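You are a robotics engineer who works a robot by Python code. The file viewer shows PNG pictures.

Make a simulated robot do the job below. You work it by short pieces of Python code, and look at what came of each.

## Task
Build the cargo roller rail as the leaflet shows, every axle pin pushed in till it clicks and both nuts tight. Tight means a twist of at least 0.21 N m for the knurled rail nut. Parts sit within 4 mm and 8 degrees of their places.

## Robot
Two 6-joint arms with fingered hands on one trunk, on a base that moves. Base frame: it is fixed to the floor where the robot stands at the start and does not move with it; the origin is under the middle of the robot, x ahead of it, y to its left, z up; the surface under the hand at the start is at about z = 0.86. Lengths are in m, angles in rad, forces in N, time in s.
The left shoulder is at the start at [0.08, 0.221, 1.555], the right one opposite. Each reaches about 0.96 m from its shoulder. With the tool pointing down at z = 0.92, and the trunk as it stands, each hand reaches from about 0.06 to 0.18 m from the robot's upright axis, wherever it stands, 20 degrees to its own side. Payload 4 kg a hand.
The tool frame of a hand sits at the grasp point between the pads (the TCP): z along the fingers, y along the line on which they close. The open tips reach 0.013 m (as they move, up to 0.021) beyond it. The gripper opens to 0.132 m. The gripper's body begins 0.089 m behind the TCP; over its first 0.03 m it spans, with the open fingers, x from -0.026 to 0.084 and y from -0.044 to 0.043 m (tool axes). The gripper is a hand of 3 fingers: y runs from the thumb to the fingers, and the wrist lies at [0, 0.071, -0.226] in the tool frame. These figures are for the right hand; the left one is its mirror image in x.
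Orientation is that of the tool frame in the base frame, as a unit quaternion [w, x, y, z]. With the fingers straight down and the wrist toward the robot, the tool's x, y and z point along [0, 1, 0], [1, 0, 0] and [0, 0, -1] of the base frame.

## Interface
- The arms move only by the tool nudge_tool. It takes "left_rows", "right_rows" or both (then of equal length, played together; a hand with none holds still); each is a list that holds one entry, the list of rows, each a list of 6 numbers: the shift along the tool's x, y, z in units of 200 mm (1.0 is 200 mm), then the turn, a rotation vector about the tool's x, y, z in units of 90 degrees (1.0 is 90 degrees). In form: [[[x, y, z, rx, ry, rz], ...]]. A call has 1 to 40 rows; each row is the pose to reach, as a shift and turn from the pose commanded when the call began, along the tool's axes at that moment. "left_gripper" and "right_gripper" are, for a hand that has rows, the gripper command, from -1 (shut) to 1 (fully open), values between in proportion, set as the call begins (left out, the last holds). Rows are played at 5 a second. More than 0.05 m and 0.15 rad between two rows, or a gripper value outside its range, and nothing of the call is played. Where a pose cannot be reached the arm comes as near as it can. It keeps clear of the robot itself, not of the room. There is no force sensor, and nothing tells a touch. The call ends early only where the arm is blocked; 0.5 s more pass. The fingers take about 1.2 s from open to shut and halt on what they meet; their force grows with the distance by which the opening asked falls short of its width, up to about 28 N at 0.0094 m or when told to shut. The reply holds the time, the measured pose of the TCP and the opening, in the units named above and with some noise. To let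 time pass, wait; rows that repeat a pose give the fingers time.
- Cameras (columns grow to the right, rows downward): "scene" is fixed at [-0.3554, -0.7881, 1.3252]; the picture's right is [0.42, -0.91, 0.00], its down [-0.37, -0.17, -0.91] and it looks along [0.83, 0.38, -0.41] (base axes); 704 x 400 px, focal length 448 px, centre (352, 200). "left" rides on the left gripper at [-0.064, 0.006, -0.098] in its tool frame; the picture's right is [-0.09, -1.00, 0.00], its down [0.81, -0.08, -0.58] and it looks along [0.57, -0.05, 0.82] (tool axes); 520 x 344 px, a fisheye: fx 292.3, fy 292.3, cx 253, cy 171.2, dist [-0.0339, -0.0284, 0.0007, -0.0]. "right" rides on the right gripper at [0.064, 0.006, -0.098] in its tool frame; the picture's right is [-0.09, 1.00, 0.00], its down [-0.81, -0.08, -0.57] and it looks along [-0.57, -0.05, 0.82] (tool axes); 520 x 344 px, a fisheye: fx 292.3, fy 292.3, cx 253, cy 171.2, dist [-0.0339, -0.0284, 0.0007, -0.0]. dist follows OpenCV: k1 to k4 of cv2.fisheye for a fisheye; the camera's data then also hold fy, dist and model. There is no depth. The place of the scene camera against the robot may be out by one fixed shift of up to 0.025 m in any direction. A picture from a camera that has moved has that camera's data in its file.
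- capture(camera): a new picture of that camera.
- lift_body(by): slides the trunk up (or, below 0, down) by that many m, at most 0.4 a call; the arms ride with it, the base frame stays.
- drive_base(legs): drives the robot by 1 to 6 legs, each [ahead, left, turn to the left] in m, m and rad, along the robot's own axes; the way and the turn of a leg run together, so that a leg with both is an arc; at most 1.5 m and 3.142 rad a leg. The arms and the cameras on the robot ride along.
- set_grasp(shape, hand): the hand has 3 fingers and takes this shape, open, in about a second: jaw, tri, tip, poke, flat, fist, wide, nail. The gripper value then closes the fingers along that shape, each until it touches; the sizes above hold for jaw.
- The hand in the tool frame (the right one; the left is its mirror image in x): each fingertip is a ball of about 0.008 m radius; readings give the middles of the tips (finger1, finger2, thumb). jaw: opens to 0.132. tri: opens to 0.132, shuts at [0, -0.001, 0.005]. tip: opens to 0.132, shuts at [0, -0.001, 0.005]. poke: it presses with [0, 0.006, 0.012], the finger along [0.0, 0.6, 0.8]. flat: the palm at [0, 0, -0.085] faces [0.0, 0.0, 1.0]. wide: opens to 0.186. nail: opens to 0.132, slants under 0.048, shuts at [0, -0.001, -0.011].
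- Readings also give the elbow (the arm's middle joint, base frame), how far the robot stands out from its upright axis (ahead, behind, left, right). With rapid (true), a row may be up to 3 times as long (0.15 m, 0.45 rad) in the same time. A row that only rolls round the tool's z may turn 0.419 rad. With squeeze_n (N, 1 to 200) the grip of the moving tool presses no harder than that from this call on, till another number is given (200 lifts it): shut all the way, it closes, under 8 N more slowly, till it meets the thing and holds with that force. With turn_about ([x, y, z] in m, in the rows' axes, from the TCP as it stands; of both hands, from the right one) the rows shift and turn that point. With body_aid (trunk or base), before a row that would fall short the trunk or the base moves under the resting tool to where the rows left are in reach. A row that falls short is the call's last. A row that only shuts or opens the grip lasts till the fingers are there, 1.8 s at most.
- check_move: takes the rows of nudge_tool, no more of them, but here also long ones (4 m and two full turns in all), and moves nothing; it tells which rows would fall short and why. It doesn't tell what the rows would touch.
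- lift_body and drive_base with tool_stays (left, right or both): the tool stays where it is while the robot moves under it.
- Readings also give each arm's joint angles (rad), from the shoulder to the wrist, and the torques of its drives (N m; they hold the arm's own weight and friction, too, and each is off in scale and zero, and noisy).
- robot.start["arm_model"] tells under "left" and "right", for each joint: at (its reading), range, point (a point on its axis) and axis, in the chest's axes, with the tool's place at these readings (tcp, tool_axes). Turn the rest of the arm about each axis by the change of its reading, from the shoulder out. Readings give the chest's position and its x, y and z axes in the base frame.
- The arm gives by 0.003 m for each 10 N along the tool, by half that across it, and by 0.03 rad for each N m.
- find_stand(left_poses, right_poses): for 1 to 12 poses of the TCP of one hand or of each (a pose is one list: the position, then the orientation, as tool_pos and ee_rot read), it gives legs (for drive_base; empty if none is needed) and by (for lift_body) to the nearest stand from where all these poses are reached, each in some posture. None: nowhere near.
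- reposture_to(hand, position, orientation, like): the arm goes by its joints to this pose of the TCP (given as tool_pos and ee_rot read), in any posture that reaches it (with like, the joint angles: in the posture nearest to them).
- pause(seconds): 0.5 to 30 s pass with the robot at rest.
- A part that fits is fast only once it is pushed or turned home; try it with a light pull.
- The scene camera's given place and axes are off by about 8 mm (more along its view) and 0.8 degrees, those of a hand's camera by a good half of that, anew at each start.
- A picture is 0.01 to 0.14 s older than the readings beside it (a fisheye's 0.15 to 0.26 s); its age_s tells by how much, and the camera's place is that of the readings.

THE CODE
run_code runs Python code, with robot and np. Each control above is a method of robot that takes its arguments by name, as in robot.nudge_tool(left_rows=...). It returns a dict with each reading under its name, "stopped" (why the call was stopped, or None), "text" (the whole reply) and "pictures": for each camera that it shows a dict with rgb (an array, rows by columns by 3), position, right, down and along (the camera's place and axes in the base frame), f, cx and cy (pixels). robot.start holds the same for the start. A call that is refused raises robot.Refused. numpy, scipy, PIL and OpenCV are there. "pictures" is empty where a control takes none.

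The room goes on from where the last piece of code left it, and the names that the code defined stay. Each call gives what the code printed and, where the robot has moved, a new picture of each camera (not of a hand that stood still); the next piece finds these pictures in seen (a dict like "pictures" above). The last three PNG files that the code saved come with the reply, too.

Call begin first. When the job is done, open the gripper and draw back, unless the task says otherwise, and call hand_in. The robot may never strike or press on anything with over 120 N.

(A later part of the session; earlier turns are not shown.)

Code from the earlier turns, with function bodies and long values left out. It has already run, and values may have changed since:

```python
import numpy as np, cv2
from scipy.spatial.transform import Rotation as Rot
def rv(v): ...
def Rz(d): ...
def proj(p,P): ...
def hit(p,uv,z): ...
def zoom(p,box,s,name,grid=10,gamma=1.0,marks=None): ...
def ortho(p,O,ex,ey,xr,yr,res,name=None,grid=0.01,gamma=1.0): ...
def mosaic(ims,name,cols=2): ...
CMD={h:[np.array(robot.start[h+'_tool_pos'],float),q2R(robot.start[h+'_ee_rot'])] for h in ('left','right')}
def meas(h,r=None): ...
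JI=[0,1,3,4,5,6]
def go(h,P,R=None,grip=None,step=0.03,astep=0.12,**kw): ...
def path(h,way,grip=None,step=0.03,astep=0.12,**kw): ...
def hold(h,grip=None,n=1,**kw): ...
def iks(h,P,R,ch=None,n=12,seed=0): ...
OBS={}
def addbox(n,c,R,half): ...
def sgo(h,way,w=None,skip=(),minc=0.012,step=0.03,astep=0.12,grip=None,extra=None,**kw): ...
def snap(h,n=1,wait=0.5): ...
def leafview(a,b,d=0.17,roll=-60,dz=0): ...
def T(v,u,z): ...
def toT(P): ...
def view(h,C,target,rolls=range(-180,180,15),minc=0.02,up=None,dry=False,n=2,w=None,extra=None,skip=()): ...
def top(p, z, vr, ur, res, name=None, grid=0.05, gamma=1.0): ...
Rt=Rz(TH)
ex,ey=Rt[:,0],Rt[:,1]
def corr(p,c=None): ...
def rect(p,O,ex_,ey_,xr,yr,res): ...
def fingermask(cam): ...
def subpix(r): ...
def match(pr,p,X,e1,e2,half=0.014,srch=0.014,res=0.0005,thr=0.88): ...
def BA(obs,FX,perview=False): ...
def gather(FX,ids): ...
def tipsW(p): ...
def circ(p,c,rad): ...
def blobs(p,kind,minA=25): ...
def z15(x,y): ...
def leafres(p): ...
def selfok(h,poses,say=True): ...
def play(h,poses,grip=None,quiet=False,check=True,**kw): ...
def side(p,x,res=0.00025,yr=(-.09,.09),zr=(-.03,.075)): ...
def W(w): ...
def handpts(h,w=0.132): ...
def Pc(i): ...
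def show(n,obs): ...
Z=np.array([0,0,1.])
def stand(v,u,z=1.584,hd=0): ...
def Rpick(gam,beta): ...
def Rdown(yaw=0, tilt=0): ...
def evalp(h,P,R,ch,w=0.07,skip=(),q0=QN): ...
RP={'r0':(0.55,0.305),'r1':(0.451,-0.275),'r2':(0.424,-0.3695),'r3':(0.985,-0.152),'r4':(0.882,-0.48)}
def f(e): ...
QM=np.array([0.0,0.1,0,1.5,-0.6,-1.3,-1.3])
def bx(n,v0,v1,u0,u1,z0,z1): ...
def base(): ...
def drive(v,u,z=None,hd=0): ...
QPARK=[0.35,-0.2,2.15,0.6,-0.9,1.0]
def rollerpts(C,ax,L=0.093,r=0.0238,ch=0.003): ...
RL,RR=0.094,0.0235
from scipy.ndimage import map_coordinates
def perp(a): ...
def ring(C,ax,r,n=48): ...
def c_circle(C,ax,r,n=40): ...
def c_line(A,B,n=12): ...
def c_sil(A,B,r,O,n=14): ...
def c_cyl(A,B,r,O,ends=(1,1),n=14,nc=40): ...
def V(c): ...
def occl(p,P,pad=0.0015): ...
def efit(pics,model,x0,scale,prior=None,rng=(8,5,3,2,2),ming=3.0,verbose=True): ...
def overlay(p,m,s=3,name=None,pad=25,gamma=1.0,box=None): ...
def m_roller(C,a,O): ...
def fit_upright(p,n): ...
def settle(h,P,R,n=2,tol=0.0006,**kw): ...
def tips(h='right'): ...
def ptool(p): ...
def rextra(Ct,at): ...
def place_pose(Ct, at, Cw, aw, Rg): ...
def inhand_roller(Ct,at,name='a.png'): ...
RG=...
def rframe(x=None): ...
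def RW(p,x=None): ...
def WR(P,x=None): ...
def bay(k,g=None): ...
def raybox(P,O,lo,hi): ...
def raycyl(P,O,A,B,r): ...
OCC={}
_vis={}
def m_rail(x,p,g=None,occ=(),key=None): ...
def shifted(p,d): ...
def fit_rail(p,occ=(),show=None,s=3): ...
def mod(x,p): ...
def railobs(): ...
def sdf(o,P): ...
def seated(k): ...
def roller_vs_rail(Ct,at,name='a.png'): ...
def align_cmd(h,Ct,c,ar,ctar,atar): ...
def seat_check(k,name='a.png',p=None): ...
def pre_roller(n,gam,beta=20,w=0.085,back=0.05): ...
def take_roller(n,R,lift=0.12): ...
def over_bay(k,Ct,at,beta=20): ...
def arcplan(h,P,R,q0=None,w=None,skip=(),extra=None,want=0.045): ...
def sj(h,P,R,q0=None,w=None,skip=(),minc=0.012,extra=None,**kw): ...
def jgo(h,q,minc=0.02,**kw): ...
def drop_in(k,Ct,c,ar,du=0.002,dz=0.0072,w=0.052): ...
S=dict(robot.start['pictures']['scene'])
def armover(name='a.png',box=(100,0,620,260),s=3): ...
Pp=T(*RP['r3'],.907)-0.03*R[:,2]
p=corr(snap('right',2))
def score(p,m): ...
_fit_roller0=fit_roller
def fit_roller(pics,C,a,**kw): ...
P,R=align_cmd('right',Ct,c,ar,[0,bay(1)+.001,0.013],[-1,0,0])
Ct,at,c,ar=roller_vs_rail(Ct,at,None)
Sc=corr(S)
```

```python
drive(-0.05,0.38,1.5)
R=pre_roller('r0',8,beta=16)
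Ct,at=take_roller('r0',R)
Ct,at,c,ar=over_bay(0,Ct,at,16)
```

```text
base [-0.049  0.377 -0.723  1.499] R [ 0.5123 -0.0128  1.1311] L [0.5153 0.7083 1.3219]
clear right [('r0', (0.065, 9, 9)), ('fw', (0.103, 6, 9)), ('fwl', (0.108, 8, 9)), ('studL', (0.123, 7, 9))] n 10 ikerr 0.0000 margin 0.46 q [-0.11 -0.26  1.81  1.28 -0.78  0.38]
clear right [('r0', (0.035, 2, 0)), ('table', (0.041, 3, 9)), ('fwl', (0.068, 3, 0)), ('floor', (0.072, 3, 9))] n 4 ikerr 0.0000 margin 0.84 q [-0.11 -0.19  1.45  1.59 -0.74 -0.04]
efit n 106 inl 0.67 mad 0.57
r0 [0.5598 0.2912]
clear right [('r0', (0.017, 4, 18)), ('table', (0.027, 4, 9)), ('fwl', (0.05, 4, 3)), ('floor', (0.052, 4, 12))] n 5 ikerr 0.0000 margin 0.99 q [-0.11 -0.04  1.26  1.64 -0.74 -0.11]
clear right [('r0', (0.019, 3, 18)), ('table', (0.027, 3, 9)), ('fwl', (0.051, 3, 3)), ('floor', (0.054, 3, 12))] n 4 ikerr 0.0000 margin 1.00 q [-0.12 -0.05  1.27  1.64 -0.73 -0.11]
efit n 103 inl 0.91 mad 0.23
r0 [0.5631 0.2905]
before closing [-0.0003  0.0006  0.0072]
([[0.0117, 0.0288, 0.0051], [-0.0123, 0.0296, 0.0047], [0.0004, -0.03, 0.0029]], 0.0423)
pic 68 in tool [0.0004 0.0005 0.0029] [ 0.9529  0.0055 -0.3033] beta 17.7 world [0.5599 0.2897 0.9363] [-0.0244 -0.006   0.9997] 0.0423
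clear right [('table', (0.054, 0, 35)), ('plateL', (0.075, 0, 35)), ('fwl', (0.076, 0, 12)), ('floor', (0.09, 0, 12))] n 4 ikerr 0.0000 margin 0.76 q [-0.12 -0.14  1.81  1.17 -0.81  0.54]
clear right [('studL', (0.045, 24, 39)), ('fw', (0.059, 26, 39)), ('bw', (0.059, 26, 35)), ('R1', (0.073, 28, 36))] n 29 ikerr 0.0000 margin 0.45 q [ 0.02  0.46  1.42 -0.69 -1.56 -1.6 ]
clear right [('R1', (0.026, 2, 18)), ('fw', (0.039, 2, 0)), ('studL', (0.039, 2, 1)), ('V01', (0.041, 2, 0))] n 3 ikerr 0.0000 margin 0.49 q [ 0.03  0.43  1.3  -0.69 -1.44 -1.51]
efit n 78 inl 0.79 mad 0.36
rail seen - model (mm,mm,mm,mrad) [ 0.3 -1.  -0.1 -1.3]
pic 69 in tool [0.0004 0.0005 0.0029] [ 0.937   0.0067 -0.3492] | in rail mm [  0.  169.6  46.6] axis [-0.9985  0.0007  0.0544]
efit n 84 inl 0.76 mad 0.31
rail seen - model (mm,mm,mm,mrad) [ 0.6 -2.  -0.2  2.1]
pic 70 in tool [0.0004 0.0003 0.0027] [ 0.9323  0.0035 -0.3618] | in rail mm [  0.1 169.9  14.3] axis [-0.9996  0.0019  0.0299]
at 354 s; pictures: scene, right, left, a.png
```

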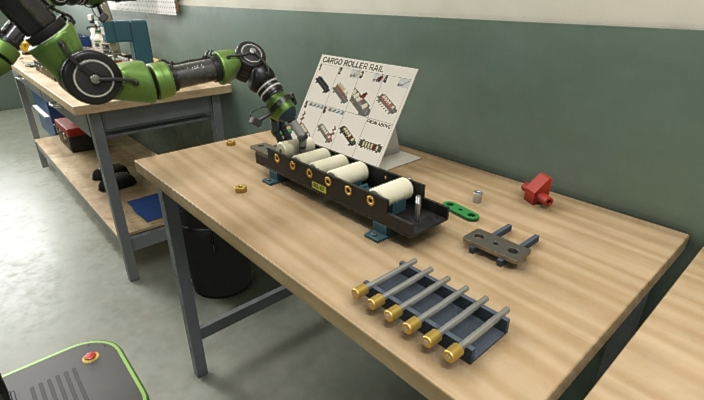

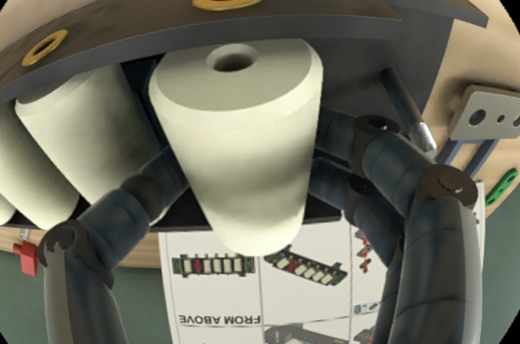

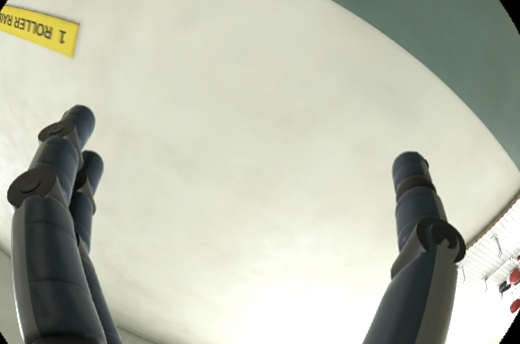

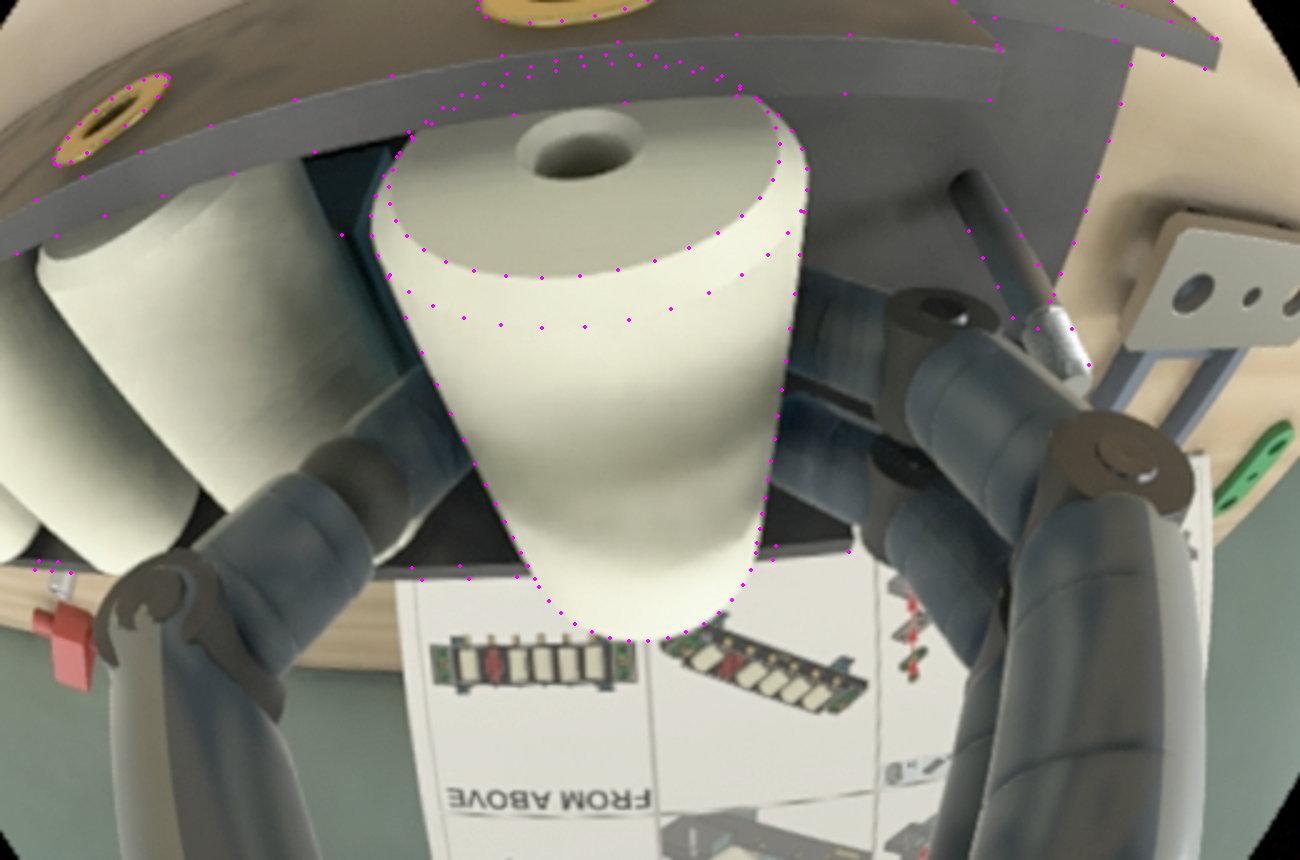

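```python
drop_in(0,Ct,c,ar,dz=0.008)
go('right',CMD['right'][0]+[0,0,.09],quiet=True)
jgo('right',QPARK,grip=1,quiet=True)
drive(-0.03,0.0,1.5)
drive(0.19,-0.08,1.46)
v=[]
for C,tg in ((T(0.88,-0.25,1.04),T(0.975,-0.43,0.89)),(T(0.93,-0.42,1.10),T(0.975,-0.43,0.89)),(T(0.80,-0.44,1.03),T(0.975,-0.43,0.89))):
    try: v.append(view('right',C,tg,minc=0.018,n=3))
    except RuntimeError as e: print(C,e)
mosaic([zoom(p,(150,70,370,270),3.5,None,grid=10,gamma=.8) for p in v],'b.png',2)
```

```text
clear right [('R1', (0.0, 0, 21)), ('V01', (0.006, 0, 0)), ('V0-1', (0.007, 0, 18)), ('V11', (0.009, 0, 18))] n 1 ikerr 0.0000 margin 0.69 q [ 0.02  0.39  1.24 -0.71 -1.31 -1.4 ]
([[0.0118, 0.0346, 0.0047], [-0.0122, 0.0339, 0.005], [-0.0005, -0.0346, 0.0042]], 0.0522)
efit n 76 inl 0.79 mad 0.36
rail seen - model (mm,mm,mm,mrad) [-0.5 -0.2 -0.5 -0.8]
efit n 70 inl 0.99 mad 0.23
roller 0 offset from its place mm [-0.7 -0.1 -0.5]
clear right [('R0', (0.091, 4, 18)), ('R1', (0.098, 2, 18)), ('studL', (0.101, 0, 0)), ('bw', (0.103, 4, 18))] n 29 ikerr 0.0000 margin 0.42 q [ 0.35 -0.2   2.15  0.6  -0.9   1.  ]
base [-0.031 -0.003 -0.493  1.498] R [ 0.5339 -0.3885  1.1343] L [0.5361 0.3305 1.3219]
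base [ 0.188 -0.079 -0.608  1.46 ] R [ 0.7532 -0.4657  1.0964] L [0.7541 0.2544 1.2833]
view roll 0 clear 0.038 q [-0.05  0.26  1.41  0.03 -1.02  0.81]
pic 72
view roll 30 clear 0.043 q [ 0.22  0.41  1.29  0.69 -0.92  1.28]
pic 73
view roll -15 clear 0.019 q [ 0.5   0.34  0.95  1.43 -1.32 -0.37]
pic 74
at 384 s; pictures: scene, right, left, a.png, b.png
```

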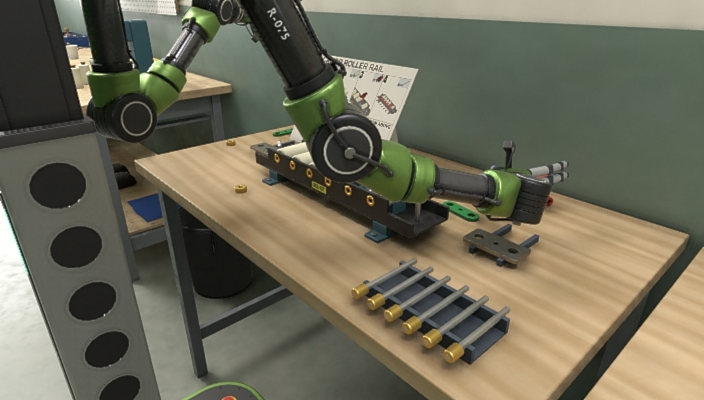

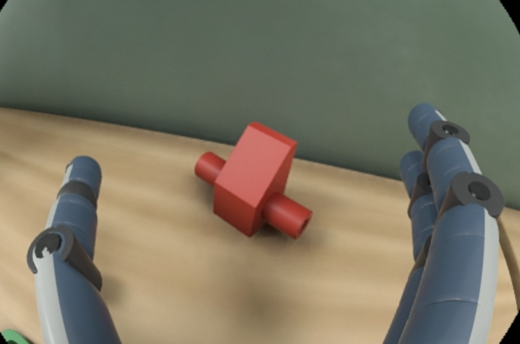

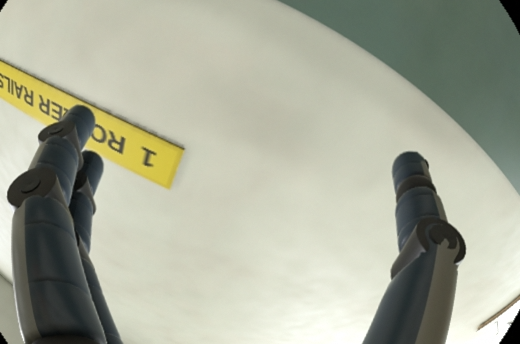

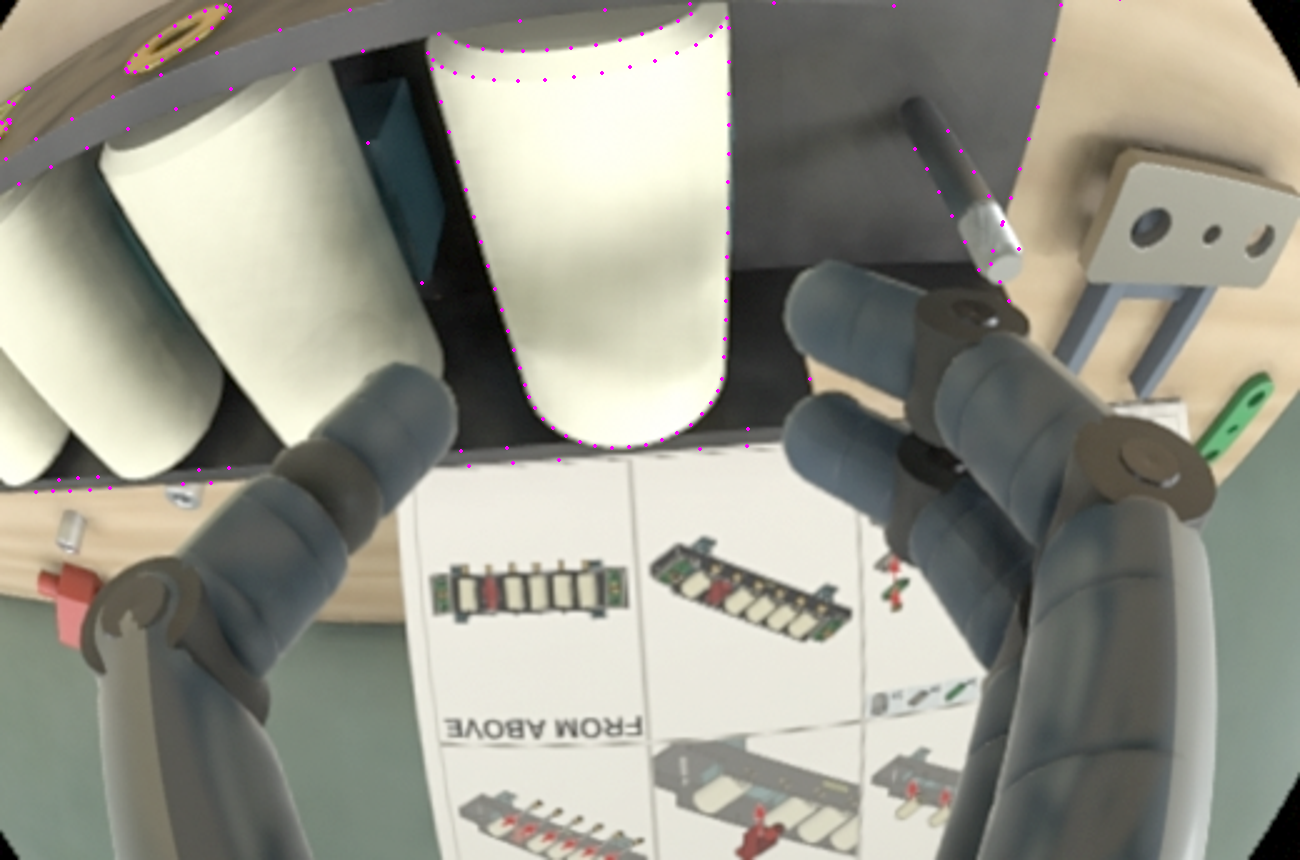

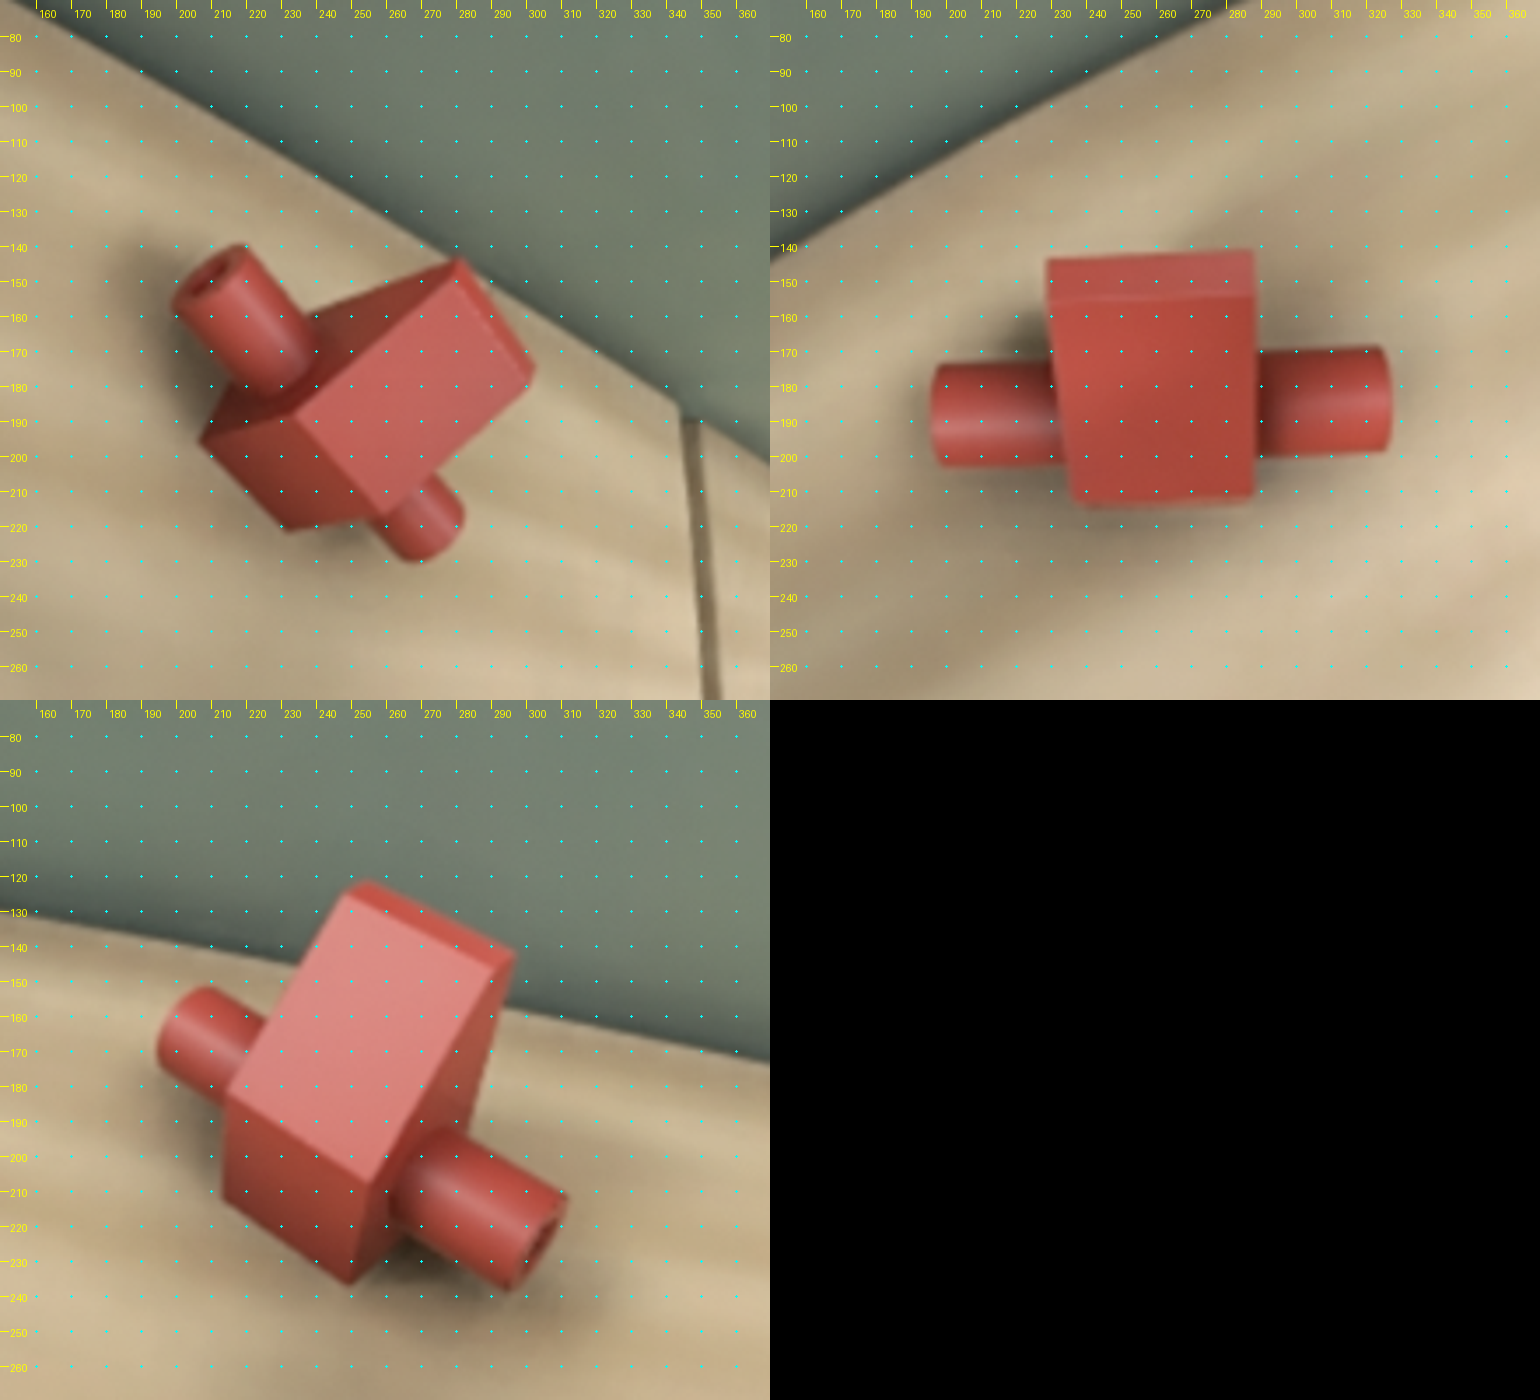

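```python
def zz(x,y): return ((x%770)/3.5-.5+150,(y%700)/3.5-.5+70)
A=show('low L',[(72,zz(294,413)),(73,zz(1071,505)),(74,zz(227,1090))])
B=show('low R',[(72,zz(385,516)),(73,zz(1254,499)),(74,zz(368,1182))])
C_=show('bot L',[(72,zz(199,440)),(74,zz(222,1198))])
D=show('bot R',[(72,zz(288,533)),(74,zz(349,1286))])
E=show('top L',[(72,zz(459,255)),(73,zz(1046,259)),(74,zz(366,880))])
F=show('top R',[(72,zz(536,367)),(73,zz(1254,249)),(74,zz(517,953))])
G=show('ridge L',[(72,zz(449,285)),(73,zz(1048,304)),(74,zz(343,893))])
H_=show('tube L',[(72,zz(209,276)),(73,zz(937,415))])
I_=show('tube R',[(74,zz(540,1243)),(73,zz(1386,398))])
print(np.linalg.norm(A-B),np.linalg.norm(E-F),np.linalg.norm(H_-I_),np.degrees(np.arctan2(*toT(H_-I_)[:2])),np.degrees(np.arctan2(*toT(E-F)[:2])))
ims=[ortho(Pc(i),RW([-.02,bay(4),0]),-rframe()[1][:,1],Z,(-.045,.045),(-.045,.01),0.00012,None,grid=0.005,gamma=.7) for i in (40,42,48,22)]
mosaic(ims,'a.png',2)
```

```text
low L [ 0.9561 -0.4077  0.8916] [(-0.2, 0.1), (0.2, -0.1), (-0.1, -0.2)]
low R [ 0.9389 -0.439   0.8917] [(-0.0, -0.2), (-0.1, 0.3), (0.3, 0.0)]
bot L [ 0.9562 -0.4081  0.8602] [(-0.3, 0.3), (0.3, -0.4)]
bot R [ 0.9391 -0.4391  0.8603] [(-0.1, 0.1), (0.1, -0.2)]
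top L [ 0.9913 -0.4265  0.924 ] [(0.0, -0.4), (-0.1, 0.6), (0.4, 0.0)]
top R [ 0.9742 -0.4584  0.9239] [(0.2, -0.9), (0.3, 0.9), (0.2, 0.4)]
ridge L [ 0.9835 -0.423   0.9238] [(0.6, -1.6), (0.4, 1.4), (0.4, 0.8)]
tube L [ 0.9876 -0.3912  0.8804] [(-0.0, -1.1), (0.9, 0.7)]
tube R [ 0.9431 -0.4748  0.8797] [(0.8, -0.0), (-0.6, 0.4)]
0.035676296838375046 0.0361308149360039 0.0946412706688296 28.044833234960578 28.214502405846908
at 384 s; pictures: a.png
```

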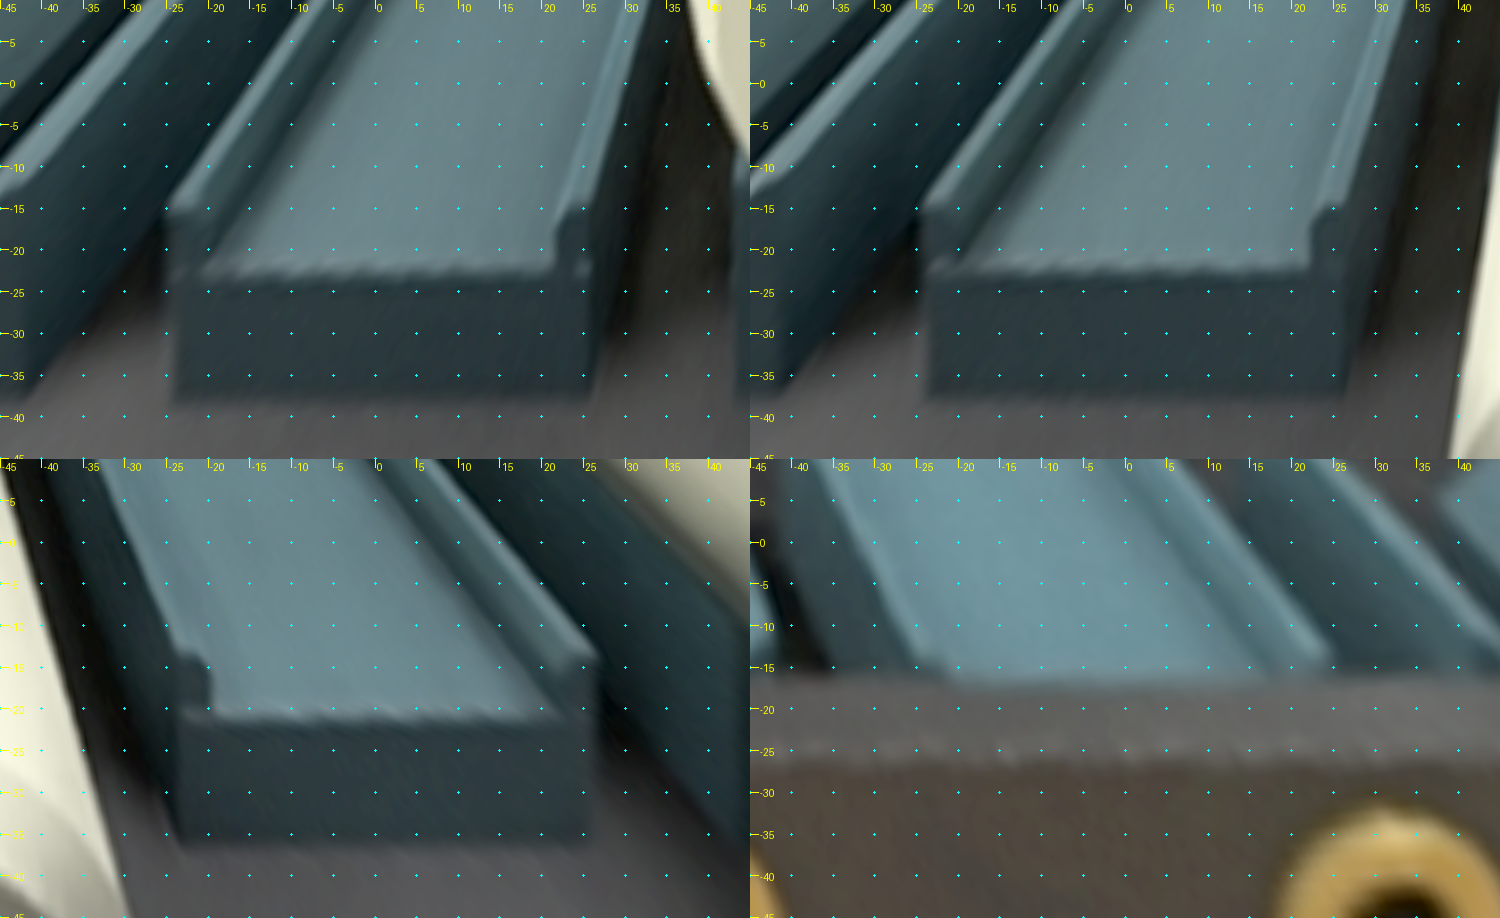

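```python
LP=dict(hx=0.020,hw=0.018,zb=-0.020,zl=0.0115,zt=0.044,xt=0.012,tr=0.011,tl=0.047)
def m_latch(O0,R,Ocam,g=LP):
    # latch frame: x low->tall, y along the axle, z up, origin on the axle
    O=(Ocam-O0)@R; prof=np.array([(-g['hx'],g['zb']),(g['hx'],g['zb']),(g['hx'],g['zt']),(g['xt'],g['zt']),(-g['hx'],g['zl'])]); m=[]
    for i in range(5):
        a,b=prof[i],prof[(i+1)%5]
        m.append(V(c_line(np.array([a[0],-g['hw'],a[1]]),np.array([a[0],g['hw'],a[1]]),8)))
        for s in (-1,1): m.append(V(c_line(np.array([a[0],s*g['hw'],a[1]]),np.array([b[0],s*g['hw'],b[1]]),8 if i!=2 else 2)))
    for s in (-1,1): m+=c_cyl(np.array([0,s*g['hw'],0]),np.array([0,s*(g['tl']-.0007),0]),g['tr'],O,ends=(0,1),n=6,nc=16)
    P=np.concatenate([c[0] for c in m]); Tt=np.concatenate([c[1] for c in m]); vis=np.concatenate([c[2] for c in m])
    d=O-P; d/=np.linalg.norm(d,axis=1)[:,None]; e=0.0004
    for s in np.arange(0.002,0.09,0.002):
        Q=P+d*s
        vis&=~((np.abs(Q[:,0])<g['hx']-e)&(np.abs(Q[:,1])<g['hw']-e)&(Q[:,2]>g['zb']+e)&(Q[:,2]<g['zt']-e)&(Q[:,2]<g['zl']+(Q[:,0]+g['hx'])*(g['zt']-g['zl'])/(g['xt']+g['hx'])-2*e))
        vis&=~((np.abs(Q[:,1])<g['tl']-.001)&(np.hypot(Q[:,0],Q[:,2])<g['tr']-e))
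    return [(P@R.T+O0,Tt@R.T,vis)]
def fit6(pics,mf,O0,R0_,prior=None,**kw):
    x=efit(pics,lambda x,p:mf(O0+x[:3],rv(x[3:])@R0_,p['position']),np.zeros(6),[.001]*3+[.02]*3,prior=prior,**kw); return O0+x[:3],rv(x[3:])@R0_
LO_,LR_=T(0.9652,-0.4329,0.880),Rt@Rz(-28.2)
kk=list(LP)
x=efit([Pc(72),Pc(73),Pc(74)],lambda x,p:m_latch(LO_+x[:3],Rz(x[3])@LR_,p['position'],dict(zip(kk,x[4:]))),np.r_[0,0,0,0,[LP[k] for k in kk]],[.001]*3+[1]+[.001]*8,prior=[.01]*3+[5]+[.003]*8,rng=(4,3,2,1.5))
LO_,LR_=LO_+x[:3],Rz(x[3])@LR_; LP.update(zip(kk,map(float,x[4:]))); print(toT(LO_),x[3],LP)
mosaic([overlay(Pc(i),m_latch(LO_,LR_,Pc(i)['position']),4) for i in (72,73,74)],'a.png',3)
for st in ((0.19,-0.08,1.46),(0.19,-0.08,1.38),(0.21,-0.2,1.38)):
    ch=stand(*st)
    print(st,'B',[np.round(q[JI],2).tolist() for q in iks('right',LO_+Z*.011,Rdown(-118,0),ch)],'B2',[np.round(q[JI],2).tolist() for q in iks('right',LO_+Z*.011,Rdown(62,0),ch)],'A',f(evalp('right',LO_+Z*.03,Rpick(-28,45),ch,skip=('latch',))))
for st in ((-0.03,0.1,1.5),(0.0,0.0,1.55)):
    ch=stand(*st); print(st,'B',f(evalp('right',RW([0,bay(4),.012]),Rdown(180,0),ch,w=.04,q0=QM)),'A',f(evalp('right',RW([0,bay(4),.033]),Rpick(-90,45),ch,w=.04,q0=np.array([0,0,0,1.5,-.6,-1,2.]))))
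```

```text
efit n 337 inl 0.86 mad 0.29
[ 0.9654 -0.4331  0.8791] -0.10865822005290118 {'hx': 0.02008845467262491, 'hw': 0.017781647552773377, 'zb': -0.019495885908145646, 'zl': 0.012041806164466061, 'zt': 0.04488693534639908, 'xt': 0.011789036475495101, 'tr': 0.011174169174746269, 'tl': 0.04763398258624442}
(0.19, -0.08, 1.46) B [] B2 [] A ([0.23, 0.47, 0.99, 0.8, -0.73, 1.12], 0.95, 0.029)
(0.19, -0.08, 1.38) B [[0.15, 0.84, 0.72, -0.27, -0.9, -2.71]] B2 [] A ([0.23, 0.44, 1.26, 0.65, -0.92, 1.35], 1.09, 0.029)
(0.21, -0.2, 1.38) B [[-0.03, 0.71, 0.95, -0.37, -1.06, -2.54], [-0.03, 0.71, 0.95, 2.77, 1.06, 0.6]] B2 [] A ([0.0, 0.34, 1.41, 0.43, -0.85, 1.63], 1.15, 0.029)
(-0.03, 0.1, 1.5) B ([0.03, 0.6, 0.96, -0.7, -1.54, -1.58], 0.46, 0.004) A None
(0.0, 0.0, 1.55) B ([-0.15, 0.54, 0.91, -0.69, -1.57, -1.38], 0.43, 0.004) A None
at 384 s; pictures: none, as the robot has not moved
```

```python
sgo('right',[(CMD['right'][0]+[0,0,.10],None)],quiet=True)
jgo('right',[0.2,-0.05,2.2,0.4,-0.9,0.6],quiet=True)
drive(0.2,-0.2,1.39)
QL=np.array([-0.03,0.71,0,0.95,-0.37,-1.06,-2.54])
def latch_grasp(O,Rl):
    y=-Rl[:,0]; z=-Rl[:,2]; R=np.array([np.cross(y,z),y,z]).T
    return O+Rl[:,2]*(0.0065+0.005),R
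P,R=latch_grasp(LO_,LR_)
sj('right',P+Z*.10,R,q0=QL,w=0.066,grip=W(0.066),minc=0.02)
sgo('right',[(P+Z*.05,R)],minc=0.003)
p=corr(snap('right',2))
O1,R1=fit6([p],m_latch,LO_,LR_,prior=[.003,.003,.001,.002,.002,.05]); print(toT(O1-LO_),np.degrees(Rot.from_matrix(R1@LR_.T).as_rotvec()))
overlay(p,m_latch(O1,R1,p['position']),2.5,'a.png',box=(0,0,520,344))
```

```text
clear right [('plateR', (0.059, 0, 34)), ('latch', (0.068, 0, 18)), ('spB', (0.076, 0, 18)), ('table', (0.083, 0, 34))] n 4 ikerr 0.0000 margin 0.63 q [ 0.5   0.27  1.35  1.36 -1.38 -0.03]
clear right [('latch', (0.123, 0, 18)), ('fwl', (0.124, 0, 39)), ('rack', (0.127, 0, 40)), ('fw', (0.127, 0, 40))] n 10 ikerr 0.0000 margin 0.37 q [ 0.2  -0.05  2.2   0.4  -0.9   0.6 ]
base [ 0.198 -0.201 -0.78   1.389] R [ 0.8244 -0.5375  1.1658] L [0.7657 0.1331 1.2122]
clear right [('wall', (0.042, 29, 24)), ('heads', (0.042, 5, 41)), ('latch', (0.045, 26, 0)), ('rack', (0.054, 7, 41))] n 30 ikerr 0.0000 margin 0.39 q [-0.04  0.78  1.09 -0.35 -1.26 -2.61]
right t400 P [ 0.711  -0.7858  0.9893] err mm [ 2.5  0.  -1.3] deg [-0.1 -0.  -0.1] w 0.0659 q [-0.04  0.77  1.12 -0.35 -1.28 -2.62]
clear right [('latch', (0.002, 1, 18)), ('wall', (0.042, 0, 24)), ('table', (0.067, 1, 18)), ('spB', (0.091, 1, 9))] n 2 ikerr 0.0000 margin 0.41 q [-0.04  0.76  0.99 -0.36 -1.14 -2.57]
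Traceback (most recent call last):
  File "code67", line 11, in <module>
    sgo('right',[(P+Z*.05,R)],minc=0.003)
    ~~~^^^^^^^^^^^^^^^^^^^^^^^^^^^^^^^^^^
RuntimeError: too close or infeasible 0.002
at 399 s; pictures: scene, right, left
```

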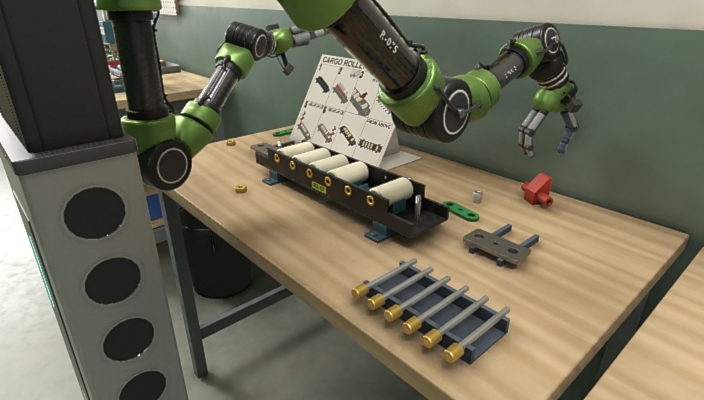

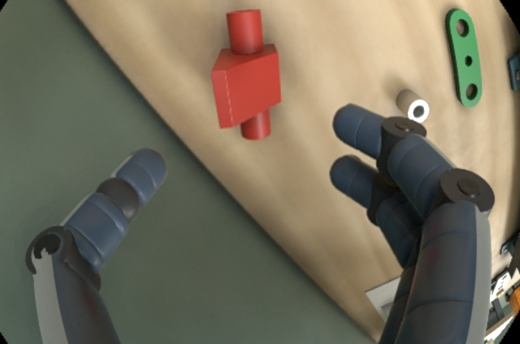

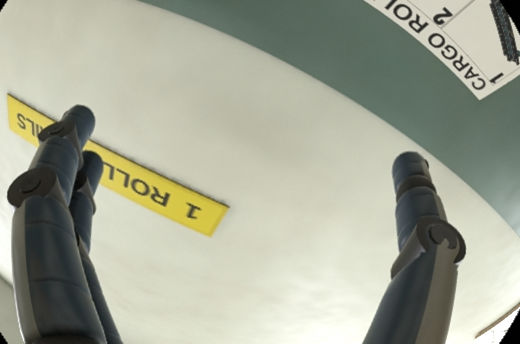

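```python
addbox('latch',LO_+Z*.0125,LR_,[.02,.018,.0325]); OBS['ltube']=('h',LO_-LR_[:,1]*.047,LO_+LR_[:,1]*.047,.011)
def latch_look(O,Rl,prior,name='a.png'):
    p=corr(snap('right',2)); O1,R1=fit6([p],m_latch,O,Rl,prior=prior); Pm,Rm=ptool(p)
    Ot,Rlt=Rm.T@(O1-Pm),Rm.T@R1
    print('pic',p['id'],'moved mm',np.round(1000*toT(O1-O),1),'deg',np.round(np.degrees(Rot.from_matrix(R1@Rl.T).as_rotvec()),1),'in tool',Ot,'x',Rlt[:,0],'z',Rlt[:,2],tips()[1])
    if name: overlay(p,m_latch(O1,R1,p['position']),2.5,name,box=(0,0,520,344))
    return O1,R1,Ot,Rlt
sgo('right',[(P+Z*.05,R)],minc=0.003,quiet=True)
O1,R1,Ot,Rlt=latch_look(LO_,LR_,[.003,.003,.001,.002,.002,.05],None)
assert np.linalg.norm(O1-LO_)<.004
P,R=latch_grasp(O1,R1)
sgo('right',[(P,R)],minc=0.003,step=0.012)
O1,R1,Ot,Rlt=latch_look(O1,R1,[.003,.003,.003,.01,.01,.05])
```

```text
clear right [('latch', (0.015, 1, 18)), ('wall', (0.042, 0, 24)), ('ltube', (0.05, 1, 18)), ('table', (0.067, 1, 18))] n 2 ikerr 0.0000 margin 0.41 q [-0.04  0.76  0.99 -0.36 -1.14 -2.57]
efit n 107 inl 0.89 mad 0.27
pic 75 moved mm [ 1.  -0.7  0.1] deg [ 0.  -0.   0.1] in tool [0.0009 0.0012 0.0609] x [-0.0061 -1.      0.0006] z [ 0.0007 -0.0006 -1.    ] 0.0659
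clear right [('latch', (0.012, 4, 0)), ('table', (0.017, 4, 18)), ('ltube', (0.021, 4, 0)), ('wall', (0.041, 4, 24))] n 5 ikerr 0.0000 margin 0.45 q [-0.04  0.76  0.84 -0.39 -1.   -2.51]
right t402 P [ 0.7118 -0.7875  0.8894] err mm [ 2.7 -0.6 -1.3] deg [ 0.1  0.2 -0.2] w 0.0659 q [-0.04  0.74  0.87 -0.39 -1.02 -2.51]
efit n 95 inl 0.79 mad 0.43
pic 76 moved mm [ 0.3 -0.5  0.9] deg [-0.2  0.  -0.1] in tool [0.0006 0.0025 0.0116] x [-0.0028 -1.     -0.0009] z [-0.0022  0.0009 -1.    ] 0.0659
at 403 s; pictures: scene, right, a.png
```

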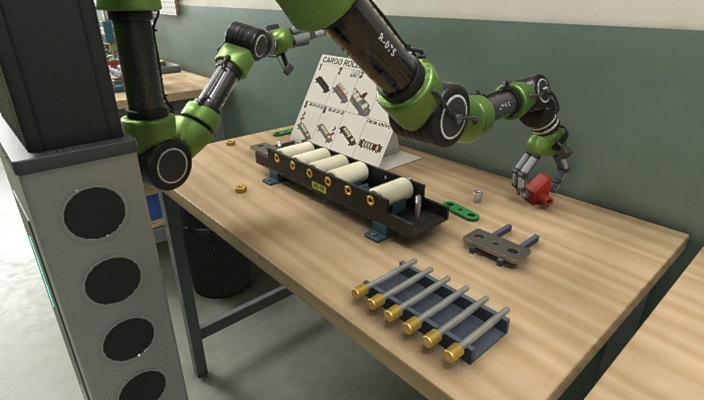

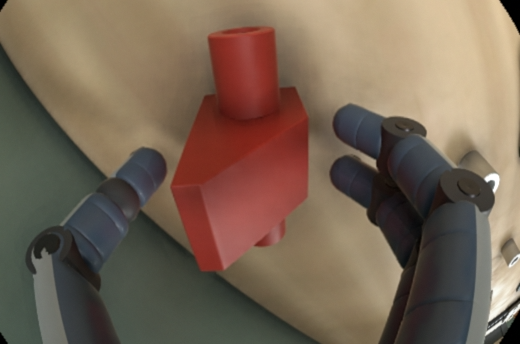

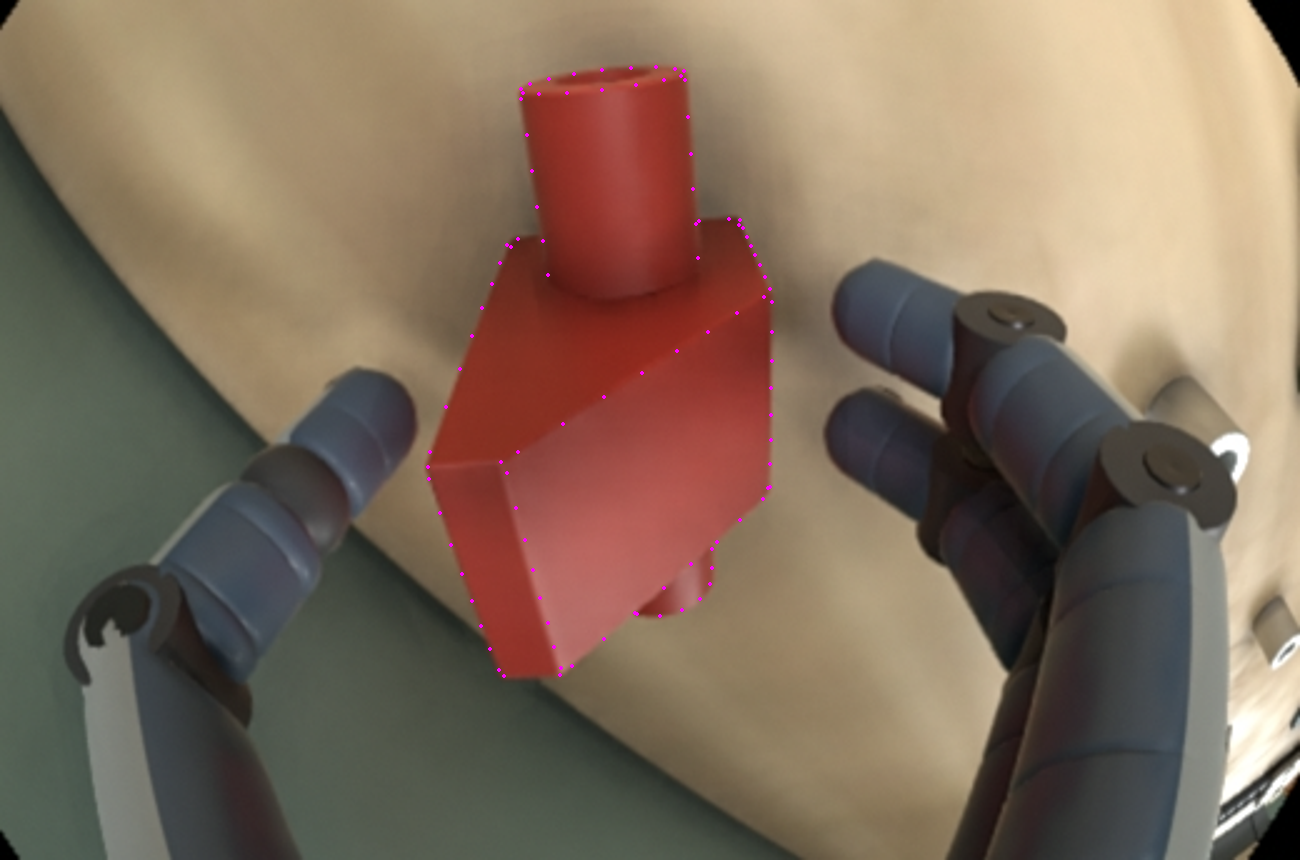

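```python
go('right',CMD['right'][0]+CMD['right'][1]@[0.0005,0.002,0],quiet=True)
hold('right',W(0.048),quiet=True); hold('right',-1,squeeze_n=15,quiet=True); print(tips())
del OBS['latch'],OBS['ltube']
go('right',CMD['right'][0]+Z*.03,step=0.01,quiet=True)
Pm,Rm=meas('right'); O1,R1,Ot,Rlt=latch_look(Pm+Rm@[0,0,.0116],Rm@Rlt,[.004]*3+[.1]*3,None)
lext=np.array([list(Ot)+[.03],list(Ot+Rlt[:,1]*.036)+[.015],list(Ot-Rlt[:,1]*.036)+[.015]])
sgo('right',[(CMD['right'][0]+Z*.13-ex*.05,None)],extra=lext,quiet=True)
drive(0.0,-0.2,1.5); drive(-0.02,0.08)
Rl_t=rframe()[1]@Rz(-90)
R=Rl_t@Rlt.T; P=RW([0,bay(4),0.10])-R@Ot
sj('right',P,R,q0=QM,extra=lext,minc=0.02)
Pm,Rm=meas('right'); O1,R1,Ot,Rlt=latch_look(Pm+Rm@Ot,Rm@Rlt,[.004]*3+[.1]*3)
```

```text
([[0.0121, 0.0266, 0.0045], [-0.0115, 0.0267, 0.0048], [0.0005, -0.0251, 0.0034]], 0.0367)
efit n 91 inl 0.84 mad 0.41
pic 77 moved mm [0.8 0.6 0.5] deg [-0.6 -0.4  0.1] in tool [-0.0002  0.0007  0.0114] x [-0.0048 -0.9999 -0.0115] z [-0.005   0.0115 -0.9999] 0.0356
clear right [('table', (0.045, 0, 35)), ('wall', (0.06, 0, 24)), ('spB', (0.099, 0, 12)), ('studR', (0.114, 0, 45))] n 5 ikerr 0.0000 margin 0.30 q [-0.05  0.69  1.45 -0.33 -1.51 -2.7 ]
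base [ 0.004 -0.197 -0.207  1.501] R [ 0.7197 -0.4319  1.1609] L [0.5698 0.133  1.3232]
base [-0.022  0.078 -0.264  1.5  ] R [ 0.6974 -0.1553  1.1602] L [0.5451 0.411  1.3226]
clear right [('R5', (0.067, 8, 35)), ('R3', (0.067, 8, 35)), ('fw', (0.069, 8, 35)), ('bw', (0.069, 8, 35))] n 9 ikerr 0.0000 margin 0.20 q [-0.01  0.57  1.31 -0.71 -1.81 -1.75]
right t420 P [ 0.4905 -0.4434  1.0448] err mm [-1.4  0.1  0.9] deg [-0.2 -0.1  0.3] w 0.0355 q [-0.02  0.55  1.35 -0.72 -1.82 -1.76]
efit n 84 inl 0.69 mad 0.27
pic 78 moved mm [0.2 1.  0.5] deg [-0.  -0.6 -0.2] in tool [0.0001 0.0004 0.0115] x [-0.0047 -1.     -0.0066] z [ 0.0051  0.0065 -1.    ] 0.0355
at 420 s; pictures: scene, right, left, a.png
```

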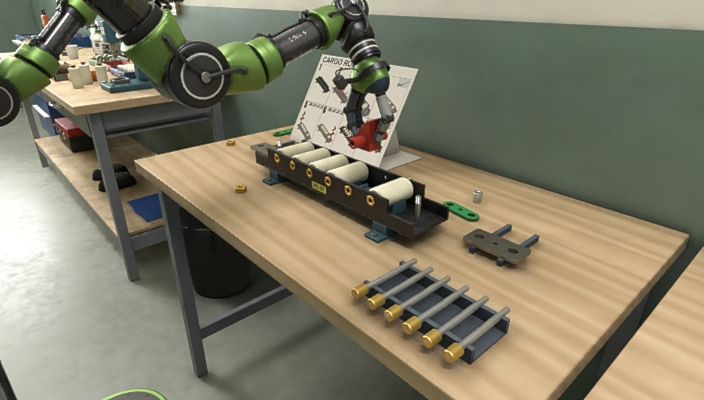

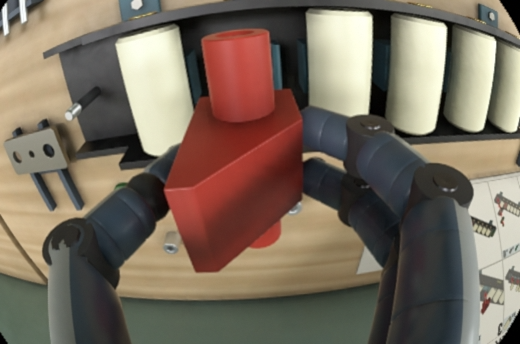

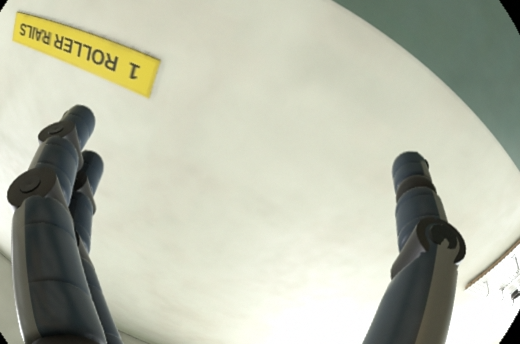

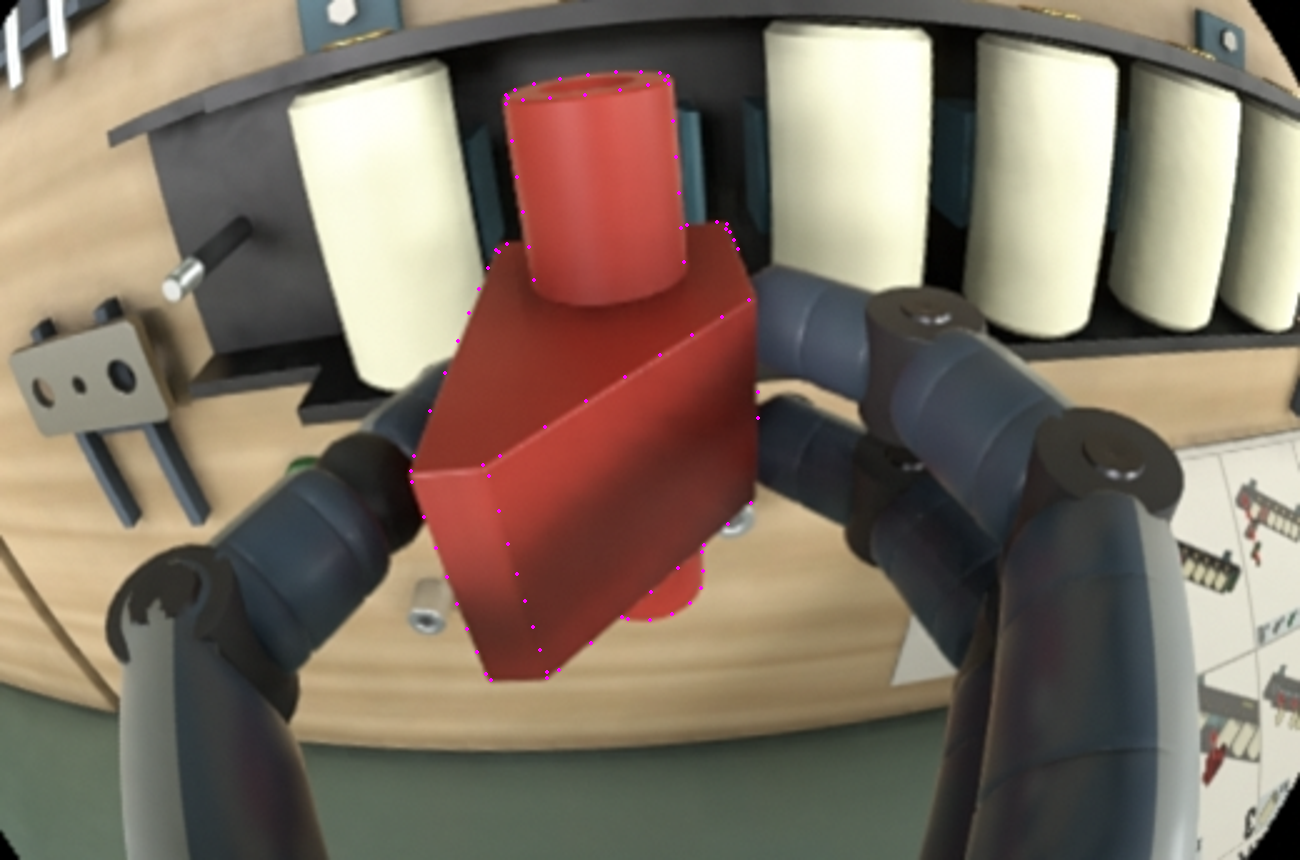

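```python
lib17=r'''
_m_rail0=m_rail
ROLLZ={k:-0.001 for k in (0,1,2,3,5)}
def m_rail(x,p,g=None,occ=(),key=None):
    m=_m_rail0(x,p,g,occ); Ps=[];Ts=[]
    for k,z in ROLLZ.items():
        for P,Tt in c_sil(RW([-.04,bay(k),z],x),RW([.04,bay(k),z],x),RR,p['position'],8): Ps.append(P); Ts.append(Tt)
    P=np.concatenate(Ps); Tt=np.concatenate(Ts); key=(p.get('id'),'r',len(occ))
    if key not in _vis:
        hid=np.zeros(len(P),bool); Q=WR(P,x); O=WR(p['position'],x)
        for s in (-1,1):
            lo,hi=sorted((s*RG['wo'],s*(RG['wo']-RG['wt']))); hid|=raybox(Q,O,[lo-.001,-.215,-.05],[hi+.001,.215,RG['top']+.001])
        for a,b,r in list(OCC.values()): hid|=raycyl(P,p['position'],a,b,r-.002)
        for a,b,r in occ: hid|=raycyl(P,p['position'],a,b,r+.001)
        _vis[key]=~hid
    return m+[(P,Tt,_vis[key])]
def align6(h,Ot,c,Rr_now,ctar,Rr_tar,gain=1.0):
    """held frame now at c,Rr_now in the rail frame"""
    Rr=rframe()[1]; dR=Rr@rv(gain*Rot.from_matrix(Rr_tar@Rr_now.T).as_rotvec())@Rr.T
    P0,R0_=CMD[h]; R=dR@R0_; return P0+R0_@Ot+Rr@(np.array(ctar)-c)-R@Ot,R
def latch_vs_rail(Ot,Rlt,name='a.png',guess=None):
    p=corr(snap('right',2)); Pm,Rm=ptool(p); O,Rl=guess or (Pm+Rm@Ot,Rm@Rlt)
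    O1,R1=fit6([p],m_latch,O,Rl,prior=[.003]*3+[.05]*3)
    occ=[(O1-R1[:,1]*.047,O1+R1[:,1]*.047,.012),(O1-R1[:,2]*.02,O1+R1[:,2]*.045,.028)]; x=fit_rail(p,occ)
    c=WR(O1,x); Rr=rframe(x)[1].T@R1
    print('pic',p['id'],'latch off its place mm',np.round(1000*(c-[0,bay(4),0]),1),'deg',np.round(np.degrees(Rot.from_matrix(Rr@Rz(90)).as_rotvec()),1),'in tool',Rm.T@(O1-Pm))
    if name: overlay(p,m_latch(O1,R1,p['position'])+m_rail(x,p,occ=occ),2.5,name,gamma=.7,box=(0,0,520,344))
    return Rm.T@(O1-Pm),Rm.T@R1,c,Rr
'''
open('lib17.py','w').write(lib17); exec(lib17)
R=Rl_t@Rlt.T; P=RW([0,bay(4),0.045])-R@Ot
go('right',P,R,step=0.015,quiet=True)
Ot,Rlt,c,Rr=latch_vs_rail(Ot,Rlt,None)
P,R=align6('right',Ot,c,Rr,[0,bay(4),0.04],Rz(-90),0.7)
path('right',[(P,R),(P-Z*.028,R)],step=0.01,quiet=True)
Ot,Rlt,c,Rr=latch_vs_rail(Ot,Rlt)
```

```text
efit n 89 inl 0.73 mad 0.27
efit n 145 inl 0.94 mad 0.20
rail seen - model (mm,mm,mm,mrad) [ 0.4  0.3 -0.4  0.1]
pic 79 latch off its place mm [ 0.1  0.1 45.7] deg [-0.  -0.   0.2] in tool [0.     0.0004 0.0116]
efit n 82 inl 0.78 mad 0.31
efit n 113 inl 0.89 mad 0.26
rail seen - model (mm,mm,mm,mrad) [ 0.1  0.2 -1.9  0.4]
pic 80 latch off its place mm [ 0.1  0.3 12.7] deg [ 0.3 -0.   0.5] in tool [0.     0.0005 0.0115]
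at 424 s; pictures: scene, right, a.png
```

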